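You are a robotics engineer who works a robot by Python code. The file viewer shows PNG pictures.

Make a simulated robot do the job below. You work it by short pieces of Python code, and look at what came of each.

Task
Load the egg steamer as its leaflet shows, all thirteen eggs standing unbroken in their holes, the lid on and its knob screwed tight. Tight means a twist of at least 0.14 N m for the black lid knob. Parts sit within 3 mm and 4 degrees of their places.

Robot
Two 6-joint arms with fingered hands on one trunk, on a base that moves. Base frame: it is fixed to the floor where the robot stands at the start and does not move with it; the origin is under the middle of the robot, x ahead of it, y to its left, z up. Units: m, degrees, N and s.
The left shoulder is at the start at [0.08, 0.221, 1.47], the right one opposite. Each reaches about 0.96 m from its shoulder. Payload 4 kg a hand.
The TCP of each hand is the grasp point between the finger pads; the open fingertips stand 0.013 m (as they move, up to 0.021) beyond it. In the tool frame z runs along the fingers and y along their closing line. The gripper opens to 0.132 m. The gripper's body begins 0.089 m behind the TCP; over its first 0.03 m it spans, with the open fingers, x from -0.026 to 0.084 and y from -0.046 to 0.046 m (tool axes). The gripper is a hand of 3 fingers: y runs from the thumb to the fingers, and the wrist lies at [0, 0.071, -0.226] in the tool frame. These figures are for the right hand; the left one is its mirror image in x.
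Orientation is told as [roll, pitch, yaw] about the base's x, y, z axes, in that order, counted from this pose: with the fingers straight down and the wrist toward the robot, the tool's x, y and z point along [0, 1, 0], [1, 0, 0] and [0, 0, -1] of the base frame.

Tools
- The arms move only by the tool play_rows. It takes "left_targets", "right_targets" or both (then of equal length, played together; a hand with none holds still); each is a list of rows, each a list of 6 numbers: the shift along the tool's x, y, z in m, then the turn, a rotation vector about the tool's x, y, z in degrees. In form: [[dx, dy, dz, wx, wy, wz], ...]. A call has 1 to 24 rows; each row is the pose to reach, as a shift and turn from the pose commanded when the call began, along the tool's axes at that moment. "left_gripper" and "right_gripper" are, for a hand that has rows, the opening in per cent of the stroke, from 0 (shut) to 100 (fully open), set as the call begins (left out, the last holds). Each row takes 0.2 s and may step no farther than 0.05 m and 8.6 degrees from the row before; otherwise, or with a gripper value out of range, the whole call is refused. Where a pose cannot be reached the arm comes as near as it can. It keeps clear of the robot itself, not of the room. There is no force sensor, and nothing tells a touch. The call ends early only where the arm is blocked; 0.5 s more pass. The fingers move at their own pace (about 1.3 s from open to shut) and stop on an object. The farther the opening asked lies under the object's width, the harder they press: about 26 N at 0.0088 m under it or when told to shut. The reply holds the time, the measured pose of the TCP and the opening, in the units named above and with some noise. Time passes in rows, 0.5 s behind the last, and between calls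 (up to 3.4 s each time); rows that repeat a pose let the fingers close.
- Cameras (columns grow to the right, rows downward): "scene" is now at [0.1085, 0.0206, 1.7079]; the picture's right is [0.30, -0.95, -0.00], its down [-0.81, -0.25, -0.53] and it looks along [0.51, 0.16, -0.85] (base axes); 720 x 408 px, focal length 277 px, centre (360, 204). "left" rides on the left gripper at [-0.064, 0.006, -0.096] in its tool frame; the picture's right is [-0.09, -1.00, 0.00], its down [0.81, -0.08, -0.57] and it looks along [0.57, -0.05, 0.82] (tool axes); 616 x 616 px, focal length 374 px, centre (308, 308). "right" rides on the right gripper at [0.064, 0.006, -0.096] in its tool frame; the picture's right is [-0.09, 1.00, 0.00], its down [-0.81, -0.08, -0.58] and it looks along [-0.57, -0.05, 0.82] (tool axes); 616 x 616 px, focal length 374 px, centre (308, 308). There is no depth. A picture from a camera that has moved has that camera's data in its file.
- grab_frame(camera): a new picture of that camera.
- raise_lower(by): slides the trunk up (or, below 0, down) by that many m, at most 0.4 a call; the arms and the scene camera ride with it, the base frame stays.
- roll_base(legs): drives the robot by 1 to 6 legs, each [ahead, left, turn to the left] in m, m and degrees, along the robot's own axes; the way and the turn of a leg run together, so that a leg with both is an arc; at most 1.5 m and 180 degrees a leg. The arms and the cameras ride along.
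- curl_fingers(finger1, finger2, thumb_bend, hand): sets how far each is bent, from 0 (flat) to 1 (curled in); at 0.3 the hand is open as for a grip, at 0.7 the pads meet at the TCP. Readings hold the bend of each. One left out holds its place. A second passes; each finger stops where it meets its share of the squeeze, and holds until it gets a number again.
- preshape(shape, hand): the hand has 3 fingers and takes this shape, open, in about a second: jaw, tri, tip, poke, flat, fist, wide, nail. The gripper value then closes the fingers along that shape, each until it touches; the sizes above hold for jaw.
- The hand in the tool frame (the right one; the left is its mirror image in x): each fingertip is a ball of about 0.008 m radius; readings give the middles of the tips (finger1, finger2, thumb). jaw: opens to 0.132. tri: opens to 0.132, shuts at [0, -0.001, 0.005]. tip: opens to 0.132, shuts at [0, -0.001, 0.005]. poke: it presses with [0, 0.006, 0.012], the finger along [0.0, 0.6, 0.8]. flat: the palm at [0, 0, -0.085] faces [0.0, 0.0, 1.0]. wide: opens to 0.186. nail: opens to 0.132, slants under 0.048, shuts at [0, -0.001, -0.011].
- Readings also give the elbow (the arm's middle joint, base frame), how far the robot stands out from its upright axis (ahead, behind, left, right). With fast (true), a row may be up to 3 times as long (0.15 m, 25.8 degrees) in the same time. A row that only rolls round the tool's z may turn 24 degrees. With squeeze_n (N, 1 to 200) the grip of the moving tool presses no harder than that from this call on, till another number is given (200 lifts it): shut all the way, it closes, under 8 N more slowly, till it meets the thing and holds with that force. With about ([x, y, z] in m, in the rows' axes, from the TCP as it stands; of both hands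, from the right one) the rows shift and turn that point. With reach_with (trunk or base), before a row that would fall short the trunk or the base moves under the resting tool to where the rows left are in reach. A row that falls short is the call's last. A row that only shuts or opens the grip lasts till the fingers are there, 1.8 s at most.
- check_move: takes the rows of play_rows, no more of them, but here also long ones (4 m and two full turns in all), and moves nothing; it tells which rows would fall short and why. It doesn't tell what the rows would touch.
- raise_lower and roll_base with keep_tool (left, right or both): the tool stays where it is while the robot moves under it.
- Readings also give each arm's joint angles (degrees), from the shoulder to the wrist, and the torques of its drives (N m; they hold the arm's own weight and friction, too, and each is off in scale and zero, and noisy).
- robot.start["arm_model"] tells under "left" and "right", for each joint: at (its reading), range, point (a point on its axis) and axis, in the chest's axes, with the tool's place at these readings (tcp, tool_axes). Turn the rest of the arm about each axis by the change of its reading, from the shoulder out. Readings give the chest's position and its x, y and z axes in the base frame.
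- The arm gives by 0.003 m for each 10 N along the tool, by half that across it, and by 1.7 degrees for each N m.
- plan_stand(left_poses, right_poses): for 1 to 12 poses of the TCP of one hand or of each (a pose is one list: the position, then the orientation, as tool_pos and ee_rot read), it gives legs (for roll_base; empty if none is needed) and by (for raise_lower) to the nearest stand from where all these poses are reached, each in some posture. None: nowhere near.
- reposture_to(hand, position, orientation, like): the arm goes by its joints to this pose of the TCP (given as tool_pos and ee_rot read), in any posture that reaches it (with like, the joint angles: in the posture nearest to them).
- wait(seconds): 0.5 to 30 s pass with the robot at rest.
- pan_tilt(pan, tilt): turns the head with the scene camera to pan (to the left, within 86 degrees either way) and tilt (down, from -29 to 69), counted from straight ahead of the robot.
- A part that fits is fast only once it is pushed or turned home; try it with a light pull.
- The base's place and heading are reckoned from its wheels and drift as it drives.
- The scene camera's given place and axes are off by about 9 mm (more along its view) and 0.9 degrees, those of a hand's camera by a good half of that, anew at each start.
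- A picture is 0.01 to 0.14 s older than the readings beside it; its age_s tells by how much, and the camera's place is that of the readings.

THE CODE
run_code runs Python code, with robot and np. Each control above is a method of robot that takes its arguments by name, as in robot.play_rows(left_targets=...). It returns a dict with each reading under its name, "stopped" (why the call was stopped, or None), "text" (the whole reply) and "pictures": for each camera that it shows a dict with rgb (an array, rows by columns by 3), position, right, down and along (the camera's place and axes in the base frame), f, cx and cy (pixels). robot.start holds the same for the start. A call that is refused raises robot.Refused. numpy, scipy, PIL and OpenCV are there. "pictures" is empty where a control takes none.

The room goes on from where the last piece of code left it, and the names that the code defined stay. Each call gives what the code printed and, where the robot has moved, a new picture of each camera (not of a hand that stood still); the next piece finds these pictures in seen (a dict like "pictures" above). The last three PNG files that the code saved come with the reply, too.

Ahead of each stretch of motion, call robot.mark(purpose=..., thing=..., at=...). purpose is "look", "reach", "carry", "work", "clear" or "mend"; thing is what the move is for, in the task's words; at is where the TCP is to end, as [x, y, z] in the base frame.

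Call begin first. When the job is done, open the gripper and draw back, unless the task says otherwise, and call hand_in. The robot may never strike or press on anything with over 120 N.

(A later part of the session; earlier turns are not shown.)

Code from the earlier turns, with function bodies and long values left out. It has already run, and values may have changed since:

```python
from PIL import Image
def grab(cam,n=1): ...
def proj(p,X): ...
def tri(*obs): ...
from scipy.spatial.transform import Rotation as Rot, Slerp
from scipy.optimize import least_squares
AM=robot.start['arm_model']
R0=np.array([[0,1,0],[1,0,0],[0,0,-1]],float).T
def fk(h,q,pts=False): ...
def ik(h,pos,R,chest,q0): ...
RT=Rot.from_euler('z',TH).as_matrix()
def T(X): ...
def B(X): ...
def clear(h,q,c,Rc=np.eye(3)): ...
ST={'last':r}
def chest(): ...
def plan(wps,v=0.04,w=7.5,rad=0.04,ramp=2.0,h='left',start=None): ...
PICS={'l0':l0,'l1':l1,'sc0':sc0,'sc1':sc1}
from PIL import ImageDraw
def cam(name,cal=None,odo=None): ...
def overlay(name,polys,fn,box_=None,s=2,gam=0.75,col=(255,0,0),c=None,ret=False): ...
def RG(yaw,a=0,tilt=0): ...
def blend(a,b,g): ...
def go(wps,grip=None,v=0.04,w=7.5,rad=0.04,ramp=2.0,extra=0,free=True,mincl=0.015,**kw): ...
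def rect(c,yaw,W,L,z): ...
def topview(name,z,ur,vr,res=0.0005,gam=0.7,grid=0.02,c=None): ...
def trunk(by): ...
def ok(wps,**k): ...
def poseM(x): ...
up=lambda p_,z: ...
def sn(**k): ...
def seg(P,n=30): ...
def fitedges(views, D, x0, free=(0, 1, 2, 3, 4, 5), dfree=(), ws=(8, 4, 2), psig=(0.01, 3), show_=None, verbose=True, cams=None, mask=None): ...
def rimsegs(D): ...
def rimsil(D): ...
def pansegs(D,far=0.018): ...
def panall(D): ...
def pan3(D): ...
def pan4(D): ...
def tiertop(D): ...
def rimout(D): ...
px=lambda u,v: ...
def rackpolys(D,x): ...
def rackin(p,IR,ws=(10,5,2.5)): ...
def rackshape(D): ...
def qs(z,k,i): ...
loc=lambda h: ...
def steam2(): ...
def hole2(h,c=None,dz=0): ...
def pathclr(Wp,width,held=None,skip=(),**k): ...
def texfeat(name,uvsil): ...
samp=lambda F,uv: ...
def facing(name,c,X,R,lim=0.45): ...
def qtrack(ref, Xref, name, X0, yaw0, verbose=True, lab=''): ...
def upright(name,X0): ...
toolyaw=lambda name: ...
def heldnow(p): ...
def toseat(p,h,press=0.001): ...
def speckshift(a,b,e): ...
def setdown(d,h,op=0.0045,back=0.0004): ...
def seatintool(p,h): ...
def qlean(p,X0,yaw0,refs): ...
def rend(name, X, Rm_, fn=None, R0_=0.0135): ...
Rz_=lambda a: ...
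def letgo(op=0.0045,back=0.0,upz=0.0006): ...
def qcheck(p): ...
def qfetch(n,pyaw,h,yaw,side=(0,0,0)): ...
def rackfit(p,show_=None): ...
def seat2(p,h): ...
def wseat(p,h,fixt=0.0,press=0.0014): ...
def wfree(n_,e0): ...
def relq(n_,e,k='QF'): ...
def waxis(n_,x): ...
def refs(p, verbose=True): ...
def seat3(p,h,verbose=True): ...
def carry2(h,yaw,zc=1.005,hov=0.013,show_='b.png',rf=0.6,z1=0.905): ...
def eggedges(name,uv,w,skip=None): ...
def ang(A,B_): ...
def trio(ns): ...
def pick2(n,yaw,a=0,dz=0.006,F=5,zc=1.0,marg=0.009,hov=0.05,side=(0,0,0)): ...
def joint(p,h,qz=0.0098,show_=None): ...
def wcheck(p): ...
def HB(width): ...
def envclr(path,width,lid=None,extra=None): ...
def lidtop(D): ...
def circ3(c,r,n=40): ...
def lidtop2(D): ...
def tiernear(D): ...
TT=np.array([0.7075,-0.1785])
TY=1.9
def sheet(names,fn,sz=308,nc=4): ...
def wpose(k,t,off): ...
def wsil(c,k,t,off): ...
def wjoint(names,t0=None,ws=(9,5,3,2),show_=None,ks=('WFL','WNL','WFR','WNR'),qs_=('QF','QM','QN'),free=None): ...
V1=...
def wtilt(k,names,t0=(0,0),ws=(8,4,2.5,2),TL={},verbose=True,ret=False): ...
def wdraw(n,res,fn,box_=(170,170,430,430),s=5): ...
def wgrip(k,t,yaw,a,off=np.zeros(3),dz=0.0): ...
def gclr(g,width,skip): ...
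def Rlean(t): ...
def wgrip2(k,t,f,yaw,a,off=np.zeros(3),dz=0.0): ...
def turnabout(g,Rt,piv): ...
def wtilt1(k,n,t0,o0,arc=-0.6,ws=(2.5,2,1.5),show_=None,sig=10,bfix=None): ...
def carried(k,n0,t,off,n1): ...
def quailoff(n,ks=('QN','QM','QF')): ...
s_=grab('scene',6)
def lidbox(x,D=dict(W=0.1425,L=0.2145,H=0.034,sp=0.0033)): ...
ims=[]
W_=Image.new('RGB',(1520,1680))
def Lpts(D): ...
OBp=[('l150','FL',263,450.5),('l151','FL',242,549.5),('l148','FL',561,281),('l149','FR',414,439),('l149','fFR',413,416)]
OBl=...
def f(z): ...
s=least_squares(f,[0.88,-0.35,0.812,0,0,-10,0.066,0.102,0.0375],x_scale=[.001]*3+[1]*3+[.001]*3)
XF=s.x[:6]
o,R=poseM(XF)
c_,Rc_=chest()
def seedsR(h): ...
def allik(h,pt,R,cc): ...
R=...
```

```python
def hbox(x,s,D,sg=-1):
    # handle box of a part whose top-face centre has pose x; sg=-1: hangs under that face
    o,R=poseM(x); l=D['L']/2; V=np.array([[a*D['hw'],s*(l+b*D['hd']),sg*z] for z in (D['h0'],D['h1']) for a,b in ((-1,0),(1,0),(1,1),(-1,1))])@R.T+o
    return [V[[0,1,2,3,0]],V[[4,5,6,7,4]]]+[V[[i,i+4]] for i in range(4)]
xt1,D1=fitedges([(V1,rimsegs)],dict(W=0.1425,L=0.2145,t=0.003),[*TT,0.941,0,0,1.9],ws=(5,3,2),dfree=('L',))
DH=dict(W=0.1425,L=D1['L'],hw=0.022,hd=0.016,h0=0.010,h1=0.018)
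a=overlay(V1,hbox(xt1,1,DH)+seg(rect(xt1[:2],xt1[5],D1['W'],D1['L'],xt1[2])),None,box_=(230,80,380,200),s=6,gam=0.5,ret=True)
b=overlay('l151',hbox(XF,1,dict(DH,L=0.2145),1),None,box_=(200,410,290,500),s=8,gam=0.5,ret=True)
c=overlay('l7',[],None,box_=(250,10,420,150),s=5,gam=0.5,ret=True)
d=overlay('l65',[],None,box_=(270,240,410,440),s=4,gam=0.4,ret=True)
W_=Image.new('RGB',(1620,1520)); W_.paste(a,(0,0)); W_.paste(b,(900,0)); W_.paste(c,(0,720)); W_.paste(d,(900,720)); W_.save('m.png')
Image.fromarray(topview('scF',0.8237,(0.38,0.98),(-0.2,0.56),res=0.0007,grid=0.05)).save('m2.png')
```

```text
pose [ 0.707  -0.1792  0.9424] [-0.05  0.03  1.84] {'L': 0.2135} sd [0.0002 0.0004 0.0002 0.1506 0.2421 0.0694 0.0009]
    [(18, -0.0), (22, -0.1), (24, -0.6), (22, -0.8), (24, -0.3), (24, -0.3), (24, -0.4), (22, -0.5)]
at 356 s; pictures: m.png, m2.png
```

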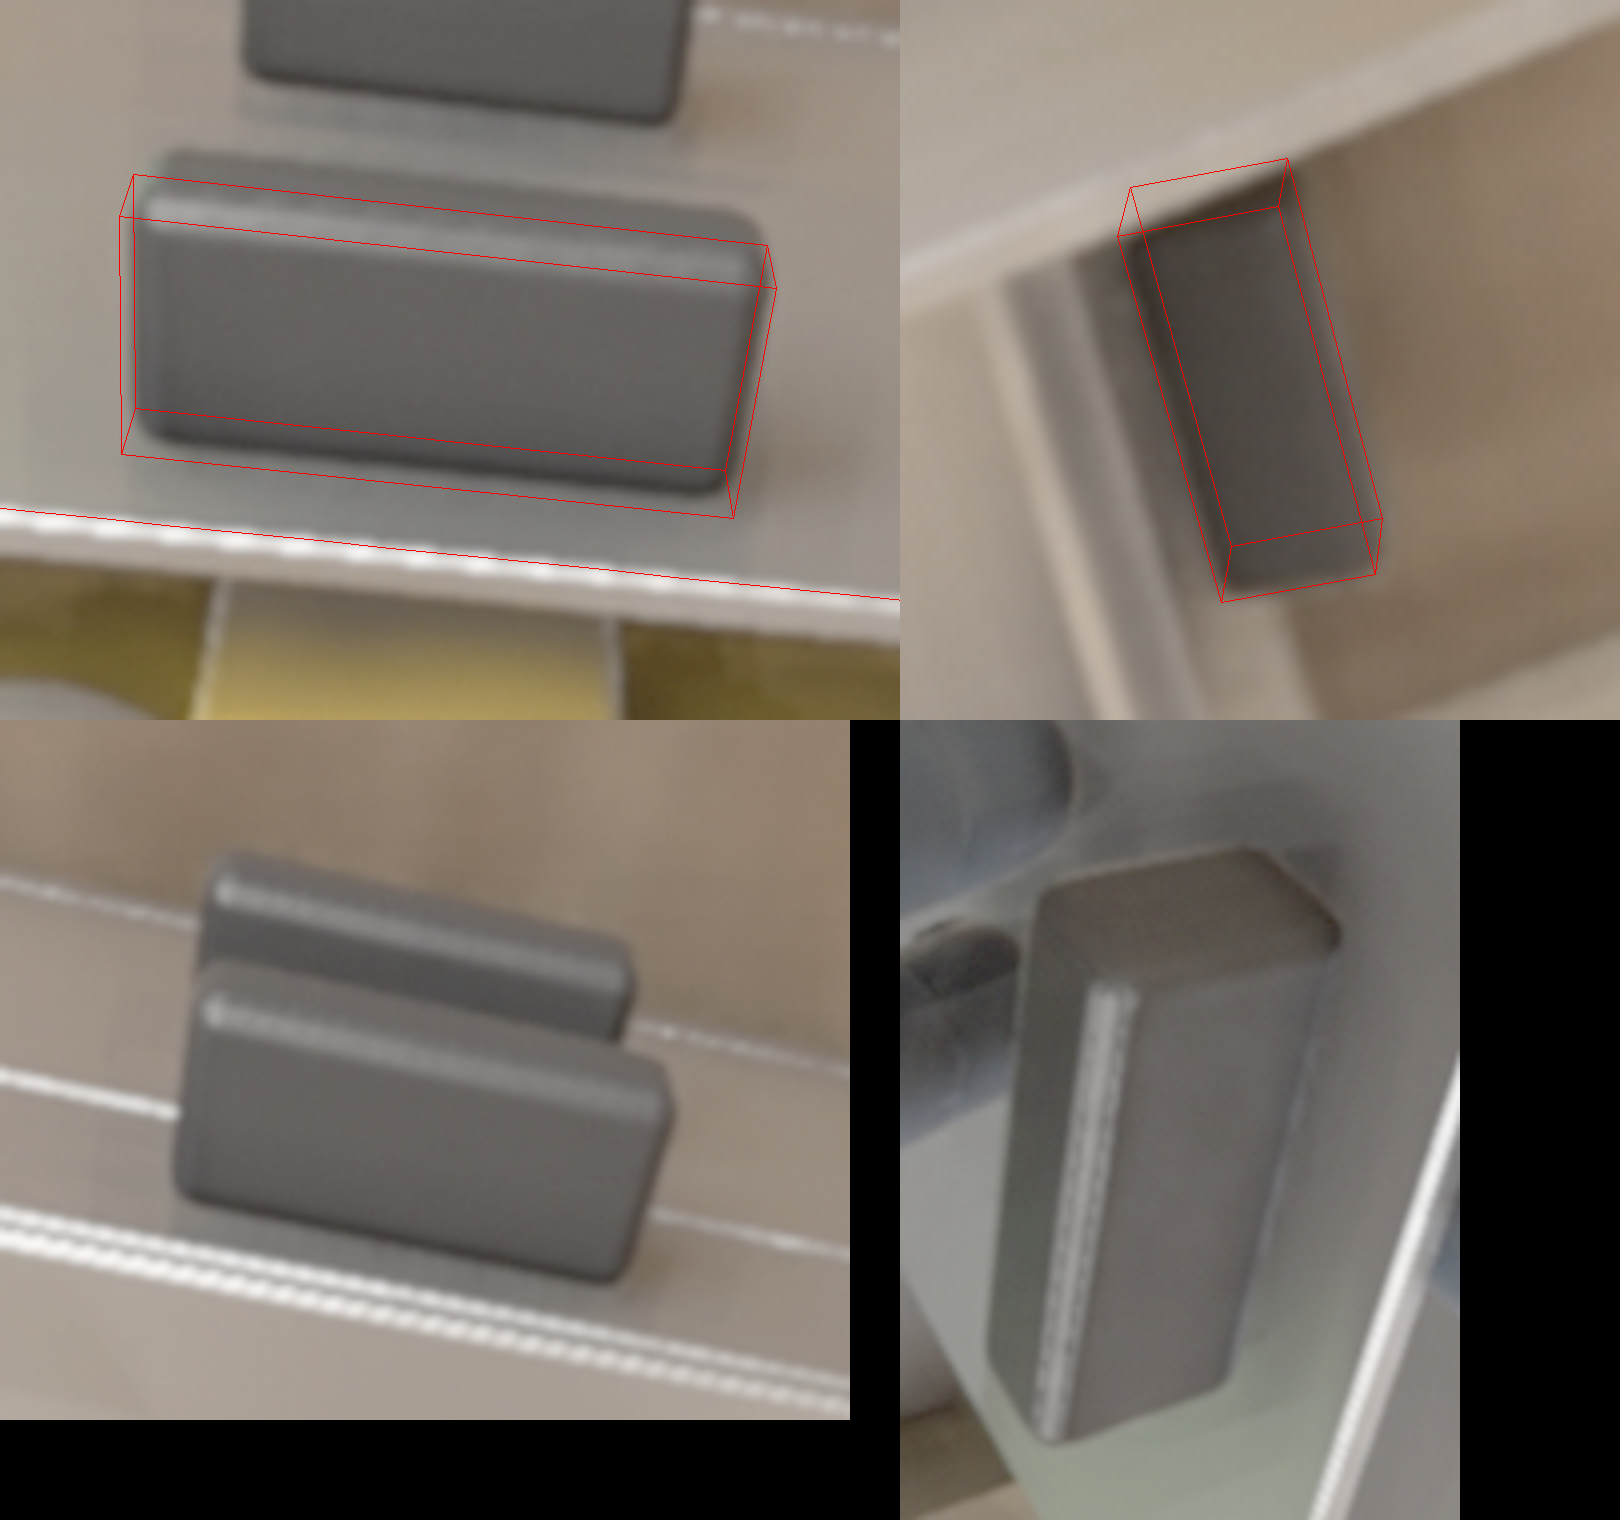

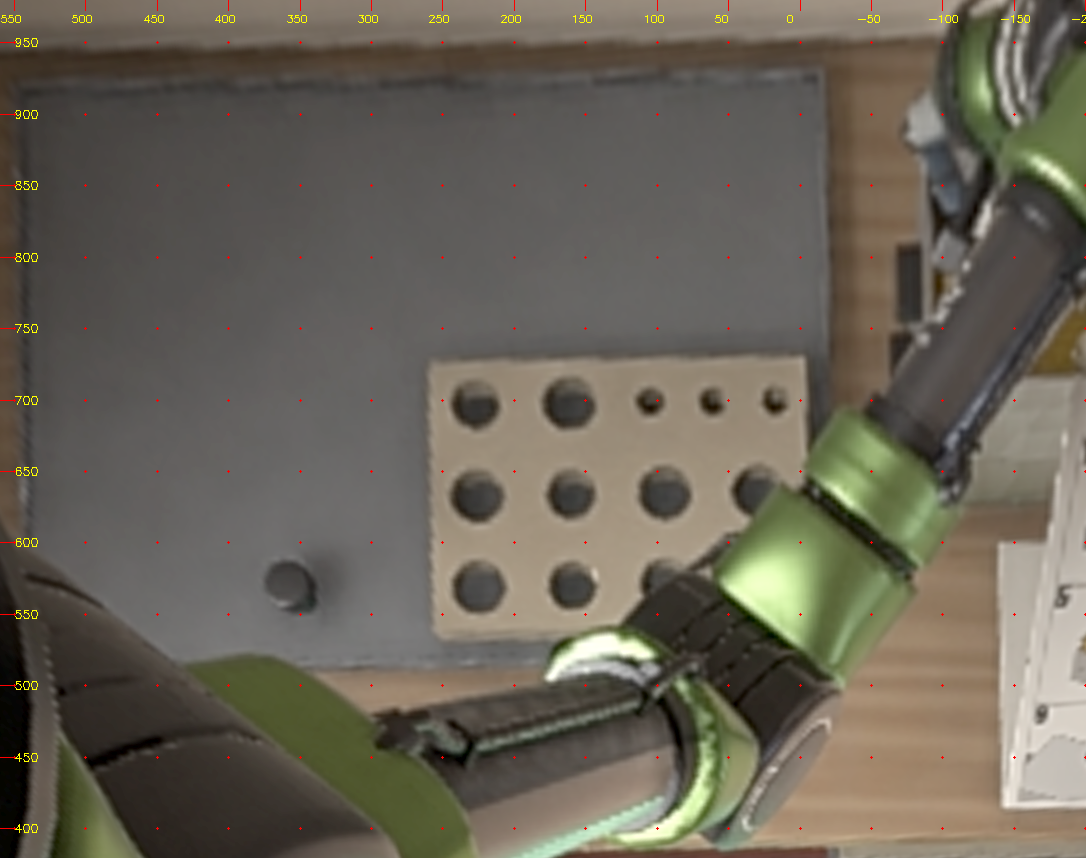

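```python
SK=np.degrees(np.arctan2(0.012,0.056))
def Rz3(a): return Rot.from_euler('z',a,degrees=True).as_matrix()
def pinch(h,M,Rl,tilt):
    # thumb and finger2 on the two side faces of a handle; M = point between them, Rl = level-lid axes (x across, y along), tilt = lean of the hand toward the lid's +y
    sg=1 if h=='left' else -1
    Rp=Rl@Rz3(180)@R0@Rot.from_euler('y',tilt,degrees=True).as_matrix()      # y along the pinch line
    R=Rp@Rz3(sg*SK); m=np.array([sg*0.006,0,0.005])
    return B(M)-RT@R@m,RT@R
for h in ('left','right'):
    g=pinch(h,np.zeros(3),np.eye(3),10); sg=1 if h=='left' else -1
    print(h,T(g[0]+np.array([[0,-0.028,0.005],[sg*0.012,0.028,0.005],[-sg*0.012,0.028,0.005],[0,0.071,-0.226]])@g[1].T).round(4).tolist())
def solve(h,g,cc,q0):
    q,e=ik(h,cc[1].T@(g[0]+[0,0,0.005]-cc[0]),cc[1].T@g[1],np.zeros(3),q0); return q,e,clear(h,q,cc[0]-[0,0,0.005],cc[1])
PD=0.1072+0.0105
def twohand(cen,yaw,ztop,tl=6):
    Rl=Rz3(yaw); o=np.r_[cen,ztop-0.014]
    return pinch('left',o+Rl@[0,PD,0],Rl,tl),pinch('right',o-Rl@[0,PD,0],Rl,-tl)
def stance(dv,head,z): return B([0.0871,-0.0217+dv,z]),RT@Rz3(head)
def evalcarry(cc,cen,psi,zt,verbose=False):
    qs={'left':[0,20,0,90,-10,-70,-160],'right':[0,30,0,70,20,-70,160]}; W=dict(e=0,j7=0,j4=99,j6=0,cl=9)
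    poses=[(cen,psi,zt),(cen,psi,0.93)]+[(np.array(cen)*(1-s)+TT*s,psi*(1-s)+TY*s,1.012) for s in (0.1,0.4,0.7,1)]+[(TT,TY,0.975)]
    for c_,y_,z_ in poses:
        for h,g in zip(('left','right'),twohand(c_,y_,z_)):
            q,e,cl=solve(h,g,cc,qs[h]); qs[h]=q; W['e']=max(W['e'],e); W['j7']=max(W['j7'],abs(q[6])); W['j4']=min(W['j4'],q[3]); W['j6']=max(W['j6'],abs(q[5])); W['cl']=min(W['cl'],cl)
            if verbose: print(h,np.round(c_,3),round(y_),z_,q.round(0),round(e,1),round(cl,3))
    return {k:round(float(v),3 if k=='cl' else 0) for k,v in W.items()}
for z in (1.39,1.33):
    for cen,psi in (((0.625,0.165),42),((0.64,0.15),42),((0.64,0.14),35),((0.66,0.13),40)):
        print('now',z,cen,psi,evalcarry(stance(0,-21.9,z),cen,psi,0.861))
for dv,head,z in ((0.15,0,1.39),(0.15,-5,1.36),(0.1,0,1.36),(0.0,0,1.36),(0.0,5,1.36),(0.05,5,1.36)):
    for cen,psi in (((0.82,0.16),15),((0.82,0.18),25)):
        print(dv,head,z,cen,psi,evalcarry(stance(dv,head,z),cen,psi,0.8425))
```

```text
left [[0.0286, -0.0, 0.0], [-0.0286, 0.0, 0.0], [-0.0236, 0.0231, -0.0041], [-0.0682, 0.0605, 0.2239]]
right [[0.0286, -0.0, 0.0], [-0.0286, 0.0, 0.0], [-0.0236, -0.0231, 0.0041], [-0.0682, 0.0197, 0.2311]]
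now 1.39 (0.625, 0.165) 42 {'e': 2.0, 'j7': 169.0, 'j4': 12.0, 'j6': 94.0, 'cl': 0.049}
now 1.39 (0.64, 0.15) 42 {'e': 3.0, 'j7': 166.0, 'j4': 12.0, 'j6': 94.0, 'cl': 0.049}
now 1.39 (0.64, 0.14) 35 {'e': 0.0, 'j7': 172.0, 'j4': 29.0, 'j6': 94.0, 'cl': 0.034}
now 1.39 (0.66, 0.13) 40 {'e': 5.0, 'j7': 166.0, 'j4': 12.0, 'j6': 94.0, 'cl': 0.041}
now 1.33 (0.625, 0.165) 42 {'e': 3.0, 'j7': 169.0, 'j4': 37.0, 'j6': 109.0, 'cl': 0.032}
now 1.33 (0.64, 0.15) 42 {'e': 0.0, 'j7': 167.0, 'j4': 30.0, 'j6': 108.0, 'cl': 0.032}
now 1.33 (0.64, 0.14) 35 {'e': 0.0, 'j7': 172.0, 'j4': 46.0, 'j6': 107.0, 'cl': 0.023}
now 1.33 (0.66, 0.13) 40 {'e': 0.0, 'j7': 166.0, 'j4': 22.0, 'j6': 107.0, 'cl': 0.023}
0.15 0 1.39 (0.82, 0.16) 15 {'e': 0.0, 'j7': 170.0, 'j4': 20.0, 'j6': 90.0, 'cl': 0.032}
0.15 0 1.39 (0.82, 0.18) 25 {'e': 6.0, 'j7': 160.0, 'j4': 12.0, 'j6': 90.0, 'cl': 0.035}
0.15 -5 1.36 (0.82, 0.16) 15 {'e': 1.0, 'j7': 170.0, 'j4': 12.0, 'j6': 91.0, 'cl': 0.026}
0.15 -5 1.36 (0.82, 0.18) 25 {'e': 8.0, 'j7': 161.0, 'j4': 12.0, 'j6': 91.0, 'cl': 0.03}
0.1 0 1.36 (0.82, 0.16) 15 {'e': 2.0, 'j7': 172.0, 'j4': 29.0, 'j6': 93.0, 'cl': 0.015}
0.1 0 1.36 (0.82, 0.18) 25 {'e': 5.0, 'j7': 165.0, 'j4': 12.0, 'j6': 93.0, 'cl': 0.016}
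0.0 0 1.36 (0.82, 0.16) 15 {'e': 11.0, 'j7': 172.0, 'j4': 12.0, 'j6': 92.0, 'cl': 0.017}
0.0 0 1.36 (0.82, 0.18) 25 {'e': 11.0, 'j7': 172.0, 'j4': 12.0, 'j6': 92.0, 'cl': 0.019}
0.0 5 1.36 (0.82, 0.16) 15 {'e': 10.0, 'j7': 172.0, 'j4': 21.0, 'j6': 94.0, 'cl': 0.008}
0.0 5 1.36 (0.82, 0.18) 25 {'e': 7.0, 'j7': 172.0, 'j4': 12.0, 'j6': 94.0, 'cl': 0.009}
0.05 5 1.36 (0.82, 0.16) 15 {'e': 6.0, 'j7': 172.0, 'j4': 36.0, 'j6': 95.0, 'cl': 0.006}
0.05 5 1.36 (0.82, 0.18) 25 {'e': 4.0, 'j7': 169.0, 'j4': 12.0, 'j6': 95.0, 'cl': 0.007}
at 356 s; pictures: none, as the robot has not moved
```

```python
oF,RF=poseM(XF); MF=oF+RF@[0,PD,0.014]; print(MF)
cc0=chest()
for z in (1.39,1.33,1.28,1.24):
    cc=(cc0[0]+[0,0,z-cc0[0][2]],cc0[1])
    for tl in (5,10,15):
        g=pinch('left',MF,RF,tl); q,e,cl=solve('left',g,cc,[-15,40,0,40,-30,-40,-150]); print(z,tl,q.round(0),round(e,1),round(cl,3),end=' | ')
    print()
    for nm,M,yw,tl in (('mid',(0.895,-0.24,0.95),-14,6),('hang',(0.88,-0.24,1.07),0,0),('past',(0.87,0.02,1.09),15,0),('over',(0.56,0.228,1.075),35,0),('half',(0.65,0.10,1.0),35,-6),('down',(0.7025,0.0276,0.848),35,-12)):
        g=pinch('left',np.array(M),Rz3(yw),tl); q,e,cl=solve('left',g,cc,q); print('     ',nm,q.round(0),round(e,1),round(cl,3))
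```

```text
[ 0.896  -0.2385  0.8241]
1.39 5 [  -8.   55.    0.   12.   -3.  -14. -172.] 5.5 0.065 | 1.39 10 [  -8.   55.    0.   12.    0.  -13. -172.] 6.1 0.066 | 1.39 15 [  -7.   54.    0.   15.    3.  -13. -172.] 8.2 0.067 | 
      mid [  -8.   63.    0.   21.   -0.  -42. -172.] 2.4 0.129
      hang [ -11.   61.    0.   46.  -14.  -69. -158.] 0.0 0.146
      past [   8.   43.    0.   85.  -10.  -90. -167.] 0.0 0.19
      over [  33.    6.    0.  147.   -8. -115. -172.] 3.2 0.309
      half [   6.    9.    0.  125.  -28. -103. -157.] 0.0 0.203
      down [  -2.   13.    0.   91.  -34.  -85. -140.] 0.0 0.093
1.33 5 [  -9.   54.    0.   26.   -3.  -30. -172.] 1.3 0.049 | 1.33 10 [  -8.   51.    0.   31.    1.  -30. -172.] 3.8 0.055 | 1.33 15 [  -7.   49.    0.   35.    5.  -30. -172.] 6.2 0.061 | 
      mid [  -8.   60.    0.   37.    0.  -56. -172.] 2.4 0.089
      hang [ -11.   65.    0.   48.  -14.  -76. -160.] 0.0 0.117
      past [   8.   49.    0.   86.  -11.  -96. -168.] 0.0 0.173
      over [  33.   12.    0.  147.   -9. -115. -172.] 15.3 0.289
      half [   6.   16.    0.  128.  -29. -112. -163.] 0.0 0.191
      down [  -2.   15.    0.   98.  -34.  -93. -145.] 0.0 0.093
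1.28 5 [  -9.   50.    0.   42.   -3.  -42. -172.] 1.8 0.052 | 1.28 10 [  -8.   48.    0.   44.    1.  -41. -172.] 3.6 0.063 | 1.28 15 [  -6.   47.    0.   47.    6.  -40. -172.] 5.5 0.072 | 
      mid [  -8.   61.    0.   43.    0.  -63. -172.] 2.3 0.074
      hang [ -11.   69.    0.   48.  -14.  -80. -161.] 0.0 0.095
      past [   8.   54.    0.   86.  -11. -101. -169.] 0.0 0.164
      over [  32.   17.    0.  147.  -11. -115. -172.] 25.9 0.277
      half [   5.   20.    0.  132.  -32. -115. -167.] 4.4 0.18
      down [  -2.   18.    0.  103.  -34.  -99. -149.] 0.0 0.093
1.24 5 [  -9.   50.    0.   49.   -3.  -49. -172.] 2.1 0.06 | 1.24 10 [  -7.   48.    0.   51.    2.  -48. -172.] 3.5 0.071 | 1.24 15 [  -6.   47.    0.   53.    6.  -47. -172.] 4.9 0.082 | 
      mid [  -8.   63.    0.   46.    1.  -67. -172.] 2.3 0.068
      hang [ -11.   73.    0.   47.  -14.  -82. -162.] 0.0 0.082
      past [   8.   58.    0.   85.  -11. -104. -170.] 0.0 0.159
      over [  31.   21.    0.  147.  -13. -115. -172.] 33.6 0.27
      half [   4.   23.    0.  134.  -36. -115. -170.] 10.0 0.168
      down [  -2.   21.    0.  107.  -35. -104. -153.] 0.0 0.093
at 356 s; pictures: none, as the robot has not moved
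```

```python
def ccz(z): return (cc0[0]+[0,0,z-cc0[0][2]],cc0[1])
for z in (1.35,1.32,1.29):
    for tl in (-4,0,3):
        g=pinch('left',MF,RF@Rz3(2.5),tl); q,e,cl=solve('left',g,ccz(z),[-15,40,0,40,-30,-40,-150]); print(z,tl,q.round(0),round(e,1),round(cl,3),end=' | ')
    print()
    for nm,M,yw,tl in (('lev',(0.893,-0.236,0.865),-10,0),('mid',(0.885,-0.22,0.98),-4,0),('hang',(0.875,-0.2,1.07),4,0),('past',(0.86,0.03,1.08),22,-5)):
        g=pinch('left',np.array(M),Rz3(yw),tl); q,e,cl=solve('left',g,ccz(z),q); print('     ',nm,q.round(0),round(e,1),round(cl,3))
for z in (1.35,1.42,1.5):
    for tl in (-15,-30,-45,-60):
        g=pinch('left',np.array((0.56,0.228,1.075)),Rz3(37.5),tl); q,e,cl=solve('left',g,ccz(z),[10,10,0,120,-30,-100,-160]); print('over',z,tl,q.round(0),round(e,1),round(cl,3))
```

```text
1.35 -4 [ -11.   59.    0.   12.  -26.  -24. -153.] 2.7 0.044 | 1.35 0 [ -10.   59.    0.   12.  -17.  -22. -159.] 1.6 0.051 | 1.35 3 [  -9.   59.    0.   12.  -10.  -21. -164.] 0.9 0.057 | 
      lev [ -10.   64.    0.   12.  -10.  -34. -164.] 3.3 0.081
      mid [  -9.   57.    0.   45.  -11.  -64. -163.] 0.0 0.089
      hang [  -9.   58.    0.   59.  -15.  -79. -159.] 0.0 0.117
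      past [   7.   46.    0.   85.  -19.  -96. -165.] 0.0 0.17
1.32 -4 [ -11.   59.    0.   18.  -21.  -31. -159.] 0.0 0.034 | 1.32 0 [ -10.   55.    0.   27.  -12.  -33. -165.] 0.0 0.038 | 1.32 3 [  -9.   53.    0.   30.   -7.  -33. -168.] 0.0 0.044 | 
      lev [ -10.   66.    0.   12.  -10.  -39. -165.] 1.1 0.076
      mid [  -9.   58.    0.   48.  -10.  -68. -164.] 0.0 0.079
      hang [  -9.   61.    0.   59.  -15.  -82. -160.] 0.0 0.102
      past [   7.   49.    0.   86.  -19.  -99. -166.] 0.0 0.163
1.29 -4 [ -11.   54.    0.   33.  -16.  -41. -164.] 0.0 0.027 | 1.29 0 [ -10.   52.    0.   37.  -10.  -41. -167.] 0.0 0.038 | 1.29 3 [  -9.   51.    0.   39.   -6.  -40. -170.] 0.0 0.046 | 
      lev [ -10.   63.    0.   24.   -8.  -48. -167.] 0.0 0.056
      mid [  -9.   60.    0.   50.  -10.  -71. -165.] 0.0 0.07
      hang [  -9.   63.    0.   59.  -15.  -85. -161.] 0.0 0.09
      past [   7.   52.    0.   86.  -20. -102. -167.] 0.0 0.157
over 1.35 -15 [  21.    8.    0.  147.  -31. -115. -172.] 15.9 0.279
over 1.35 -30 [  11.    8.    0.  141.  -49. -114. -172.] 24.5 0.244
over 1.35 -45 [   3.    6.    0.  131.  -68. -109. -172.] 31.1 0.186
over 1.35 -60 [   0.    7.    0.  118.  -81. -107. -172.] 36.1 0.13
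over 1.42 -15 [  21.    2.    0.  142.  -30. -110. -172.] 6.5 0.301
over 1.42 -30 [  11.    2.    0.  135.  -47. -109. -172.] 13.3 0.257
over 1.42 -45 [   5.    3.    0.  125.  -62. -108. -172.] 19.1 0.205
over 1.42 -60 [   2.    5.    0.  112.  -74. -108. -172.] 23.9 0.15
over 1.5 -15 [  21.   -6.    0.  135.  -26.  -98. -170.] 0.0 0.322
over 1.5 -30 [  13.   -2.    0.  127.  -42. -102. -172.] 2.3 0.278
over 1.5 -45 [   7.    1.    0.  116.  -55. -104. -172.] 6.5 0.225
over 1.5 -60 [   3.    4.    0.  104.  -67. -106. -172.] 10.4 0.171
at 356 s; pictures: none, as the robot has not moved
```

```python
pr=grab('right',2); Image.fromarray(pr['rgb'].astype(np.uint8)).save('m.png'); print(T(np.array(pr['position'])),RT.T@np.array(pr['along']),RT.T@np.array(pr['right']))
def simpath(h,G,cc,q):
    out=[]
    for g in G:
        q,e,cl=solve(h,g,cc,q); out.append(np.r_[q,e,cl])
    return np.array(out)
G=[pinch('left',np.array(M),Rz3(yw),tl) for M,yw,tl in (((0.889,-0.236,0.85),-9,0),)]
o=simpath('left',G,ccz(1.30),[-10,50,0,40,-10,-40,-165]); print(o.round(2))
G=[pinch('left',np.array(M),Rz3(yw),tl) for M,yw,tl in (((0.889,-0.236,1.02),-9,0),((0.883,-0.236,1.065),-5,0),((0.87,-0.1,1.075),10,0),((0.85,0.03,1.08),24,0),((0.72,0.15,1.08),38,0),((0.585,0.225,1.07),48,0),((0.585,0.225,1.07),48,-8),((0.585,0.225,1.07),45,5),((0.62,0.185,1.06),45,-3),((0.68,0.09,1.0),38,-8),((0.7025,0.0276,0.848),35,-12))]
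print(simpath('left',G,ccz(1.47),o[-1,:7]).round(2))
```

```text
[ 0.3478 -0.7914  1.0721] [-0.2653 -0.509  -0.8189] [ 0.8885 -0.4587 -0.0027]
[[  -9.85   66.88    0.     12.12  -10.62  -39.96 -163.6     0.05    0.06]]
[[  -9.85   66.88    0.     12.12  -10.62  -39.96 -163.6     0.05    0.21]
 [ -10.53   58.69    0.     36.41  -11.7   -56.69 -161.64    0.      0.19]
 [  -2.06   42.41    0.     69.33  -14.37  -74.34 -158.95    0.      0.17]
 [   7.76   33.86    0.     85.64  -16.51  -82.82 -157.34    0.      0.21]
 [  17.38   15.      0.    116.37  -19.07  -95.21 -157.57    0.      0.27]
 [  28.15   -3.48    0.    137.81  -18.72  -97.83 -159.07    0.      0.33]
 [  23.67   -0.17    0.    134.31  -26.47 -102.47 -161.93    0.      0.32]
 [  32.14   -5.79    0.    139.62  -11.16  -93.77 -160.36    0.      0.34]
 [  19.41    1.32    0.    130.55  -23.81  -98.49 -156.37    0.      0.3 ]
 [   5.19    8.53    0.    110.19  -29.84  -92.08 -148.54    0.      0.2 ]
 [  -2.44   13.04    0.     78.16  -35.28  -73.72 -132.17    0.      0.09]]
at 356 s; pictures: m.png
```

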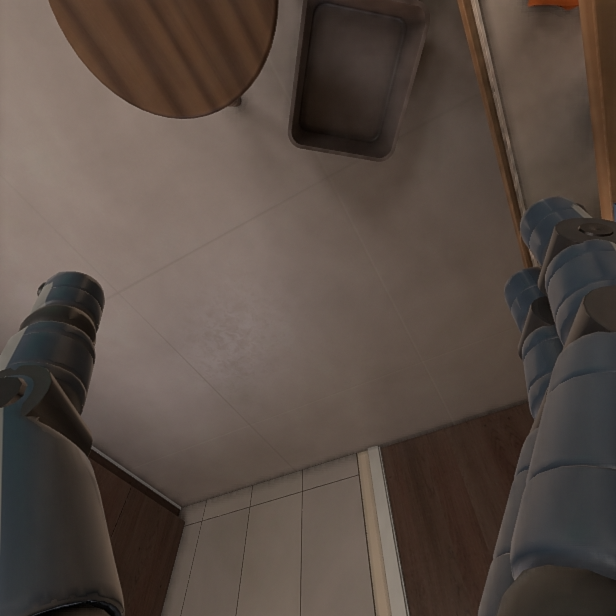

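```python
gP=pinch('left',MF+RF@[0,0.0025,0],RF@Rz3(2.5),0)
DZT=1.285-chest()[0][2]; hv=(gP[0]+[0,0,0.04-DZT],gP[1]); print(T(gP[0]),T(hv[0]),DZT)
c=ST['cmd']
Wp=[(c[0]+[0,0,0.03],c[1]),(c[0]+[0,0,0.062],blend(c,hv,0.1)[1]),(up(blend(c,hv,0.6)[0],1.0),blend(c,hv,0.6)[1]),hv]
path=plan(Wp,v=0.006,w=2,rad=0.02,start=c); print([gclr(g_,0.0445,'none') for g_ in path[:12]]); envclr(path[14:],0.057)
envclr([(gP[0]+[0,0,z],gP[1]) for z in np.linspace(0,0.15,16)],0.057)
robot.mark(purpose='mend',thing='lid',at=list(map(float,gP[0])))
if ok(Wp,v=0.03,rad=0.02):
    r=go(Wp,v=0.03,rad=0.02,ramp=3)
    p=sn(); print(p); PH0=p
```

```text
[ 0.8983 -0.2303  0.8291] [ 0.8983 -0.2303  0.9768] -0.10770000000000013
[(np.float64(1.9), 'WFL'), (np.float64(2.6), 'WFL'), (np.float64(4.1), 'WFL'), (np.float64(6.2), 'WFL'), (np.float64(8.9), 'WFL'), (np.float64(12.1), 'WFL'), (np.float64(15.7), 'WFL'), (np.float64(19.6), 'WFL'), (np.float64(23.9), 'WFL'), (np.float64(28.3), 'WFL'), (np.float64(31.7), 'WFL'), (np.float64(33.5), 'WFL')]
  clear mm {'steamer': (39.1, 14), 'eggs': (22.4, 10), 'wall': (20.5, 36), 'shelf': (173.9, 0), 'table': (152.8, 36), 'leaflet': (110.0, 0)}
  clear mm {'steamer': (44.3, 0), 'eggs': (38.5, 0), 'wall': (20.5, 0), 'shelf': (197.2, 15), 'table': (5.1, 0), 'leaflet': (179.0, 2)}
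rows 16 err 0.0 leaflet clear 0.027 jump 8 qend [ -10.   51.    0.   46.   -9.  -49. -170.] min [ -16.   25.    0.   46.  -46. -104. -170.] max [-10.  51.   0.  93.  -9. -49. -90.]
t 359.8 TCP(table) [ 0.899  -0.231   0.9759] rpy(table) [ -1.    9.3 156. ] w 0.0436 q [-10.0, 50.0, 0.0, 47.8, -8.9, -49.1, -169.5] chest z 1.3931
  meas-cmd mm [ 0.7 -0.7 -0.9] deg [ 0.18 -0.19 -0.06] tips [[-0.0126, 0.0294, 0.0049], [0.0121, 0.0295, 0.006], [-0.0002, -0.0318, 0.0038]] tq [-0.8, 22.81, -0.18, 6.98, 0.03, 0.64, -0.09]
l157
at 360 s; pictures: scene, left
```

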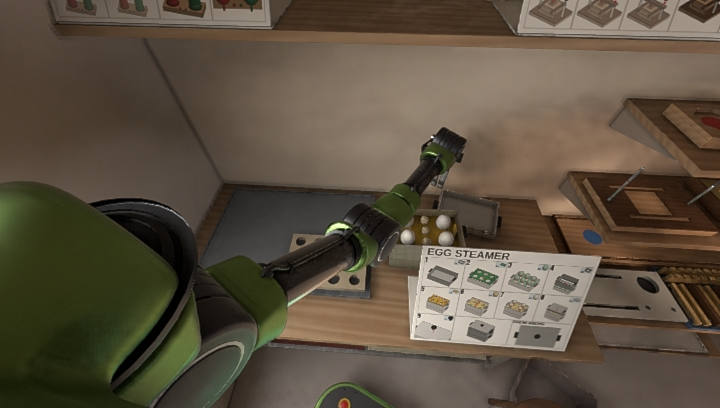

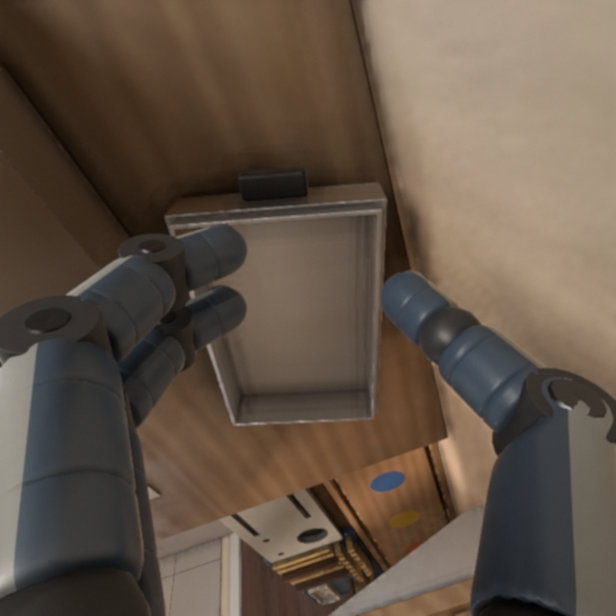

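```python
DLF=dict(W=0.1425,L=0.2145,H=0.034,hw=0.022,hd=0.016,h0=0.010,h1=0.018,ins=0.004,sp=0.0033)
def lidup(D):
    w,l,H,i,Hs=D['W']/2,D['L']/2,D['H'],D['ins'],D['H']+D['sp']
    return [((-w,l,0),(w,l,0),(0,0,-1),0),((w,l,H),(w,-l,H),(1,0,0),-1),((-w+i,-l+i,Hs),(w-i,-l+i,Hs),(0,-1,0),-1),((-w,-l,H),(-w,-0.02,H),(-1,0,0),-1),((-w,l,0),(-w,l,H),(-1,0,0),0),((w,l,0),(w,l,H),(1,0,0),0),((-w,l,H),(w,l,H),(0,0,-1),-1)]
xf,D_=fitedges([(p,lidup)],DLF,XF,ws=(5,3,2),psig=(0.003,2))
o,R=poseM(xf)
polys=lidbox(np.r_[xf[:3],(Rot.from_euler('xyz',xf[3:],degrees=True)*Rot.from_euler('x',180,degrees=True)).as_euler('xyz',degrees=True)])+hbox(xf,1,DLF,1)
overlay(p,polys,'m.png',box_=(150,150,410,440),s=4.5,gam=0.6)
g=pinch('left',MF,RF@Rz3(2.5),0); q,e,cl=solve('left',g,ccz(1.285),ST['last']['left_joint angles']); P_=T(fk('left',q,True)[2]@cc0[1].T+ccz(1.285)[0]); print(q.round(0),cl); print(P_.round(3))
```

```text
pose [ 0.8709 -0.3534  0.8097] [ -1.71 -10.51 -13.1 ] {} sd [0.0001 0.0003 0.0004 0.1326 0.2536 0.1122]
    [(19, 0.4), (11, -0.2), (24, -0.1), (23, 0.2), (24, -0.3), (24, 0.0), (24, -0.1)]
[ -10.   52.    0.   38.  -10.  -42. -168.] 0.03879960060581101
[[ 0.24   0.157  1.389]
 [ 0.24   0.157  1.285]
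 [ 0.315  0.11   1.216]
 [ 0.51  -0.011  1.084]
 [ 0.603 -0.07   1.046]
 [ 0.8   -0.193  1.045]
 [ 0.848 -0.213  1.   ]]
at 360 s; pictures: m.png
```

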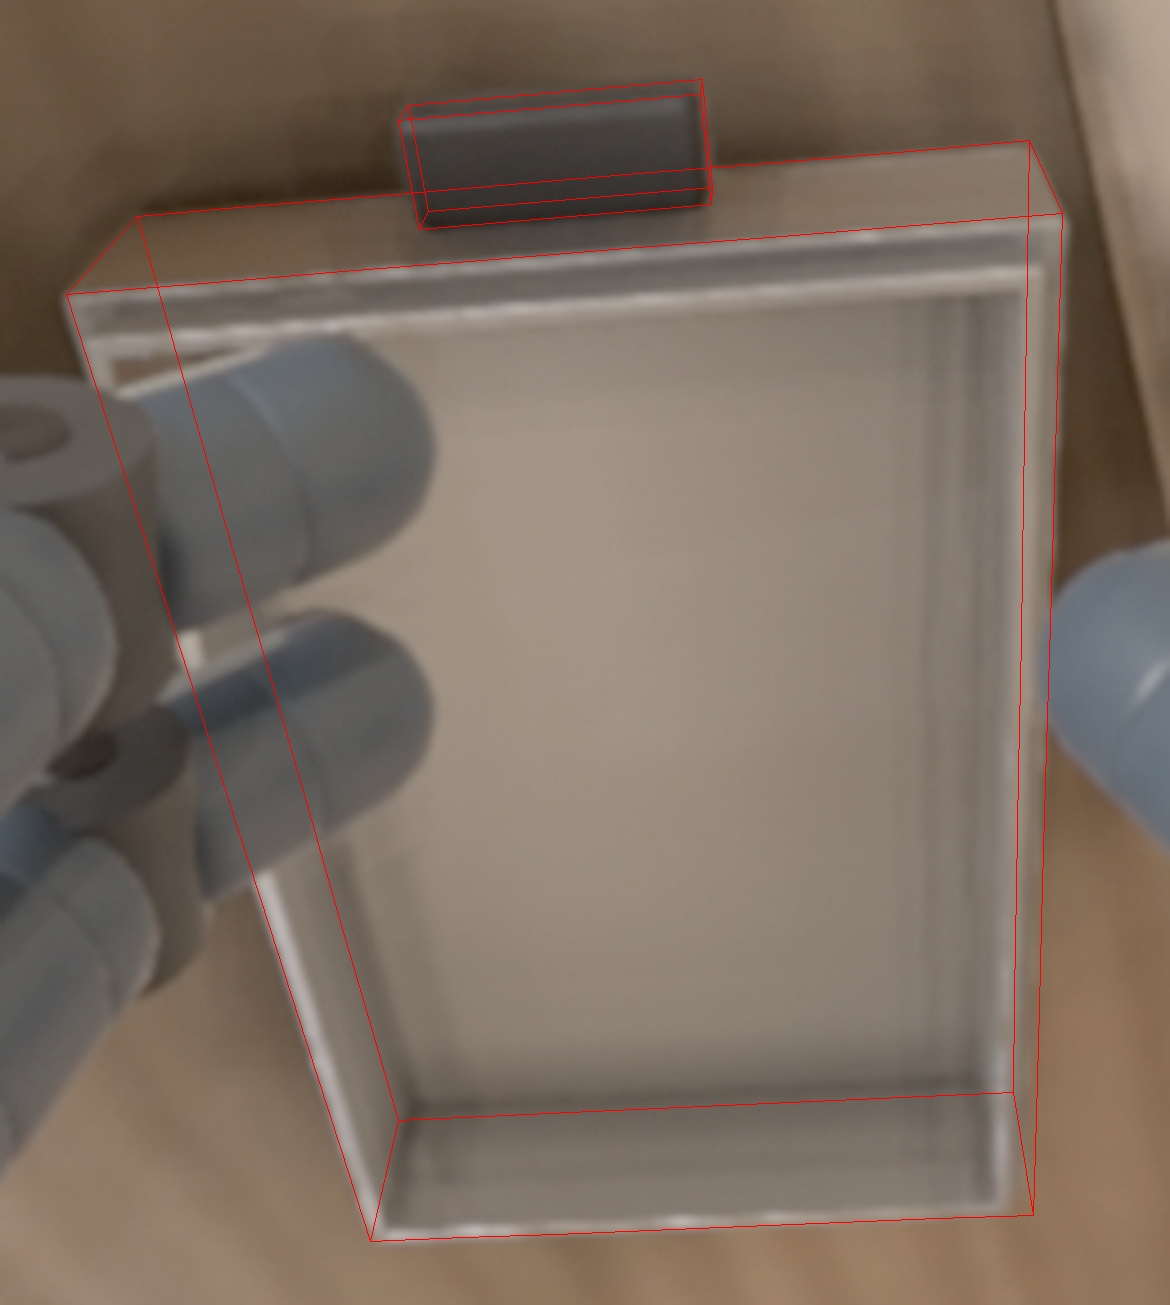

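```python
trunk(-0.108)
p=sn(); PH1=p; print(p)
def lidup2(D):
    w,l,H,i,Hs=D['W']/2,D['L']/2,D['H'],D['ins'],D['H']+D['sp']
    return lidup(D)+[((-w+0.03,l-i,Hs),(w-i,l-i,Hs),(0,0,-1),-1)]
xf2,D2=fitedges([(p,lidup2),(PH0,lidup2)],dict(DLF,sp=0.006,ins=0.005),np.r_[xf[:2],0.812,0,-9.55,xf[5]],free=(0,1,2,5),dfree=('H','sp','ins','L'),ws=(6,3,2),psig=(0.003,2),show_='m2.png')
polys=lidbox(np.r_[xf2[:3],(Rot.from_euler('xyz',xf2[3:],degrees=True)*Rot.from_euler('x',180,degrees=True)).as_euler('xyz',degrees=True)],D2)+hbox(xf2,1,D2,1)
overlay(p,polys,'m.png',box_=(130,170,490,450),s=4,gam=0.6)
```

```text
t 361.8 TCP(table) [ 0.8982 -0.2301  0.87  ] rpy(table) [ -1.    9.3 156. ] w 0.0436 q [-10.0, 50.0, 0.0, 47.6, -8.9, -48.9, -169.5] chest z 1.2868
  meas-cmd mm [-0.3  0.4  1.5] [-1.24, 22.83, -0.43, 6.98, -0.15, 0.63, 0.0]
l158
pose [ 0.8699 -0.3507  0.8103] [  0.    -9.55 -14.09] {'H': 0.0319, 'sp': 0.0086, 'ins': 0.0018, 'L': 0.2098} sd [0.0001 0.0004 0.0004 0.0713 0.0004 0.0004 0.0002 0.0008]
    [(9, 0.2), (15, 0.0), (22, 0.0), (24, -0.1), 0, (24, 0.2), (10, -0.1), (4, 1.9), (18, -1.3), (7, -0.1), (24, -0.0), (21, 1.3), (24, 0.1), (24, -0.1), (6, -1.6), (24, -0.1)]
at 362 s; pictures: scene, right, left, m2.png, m.png
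```

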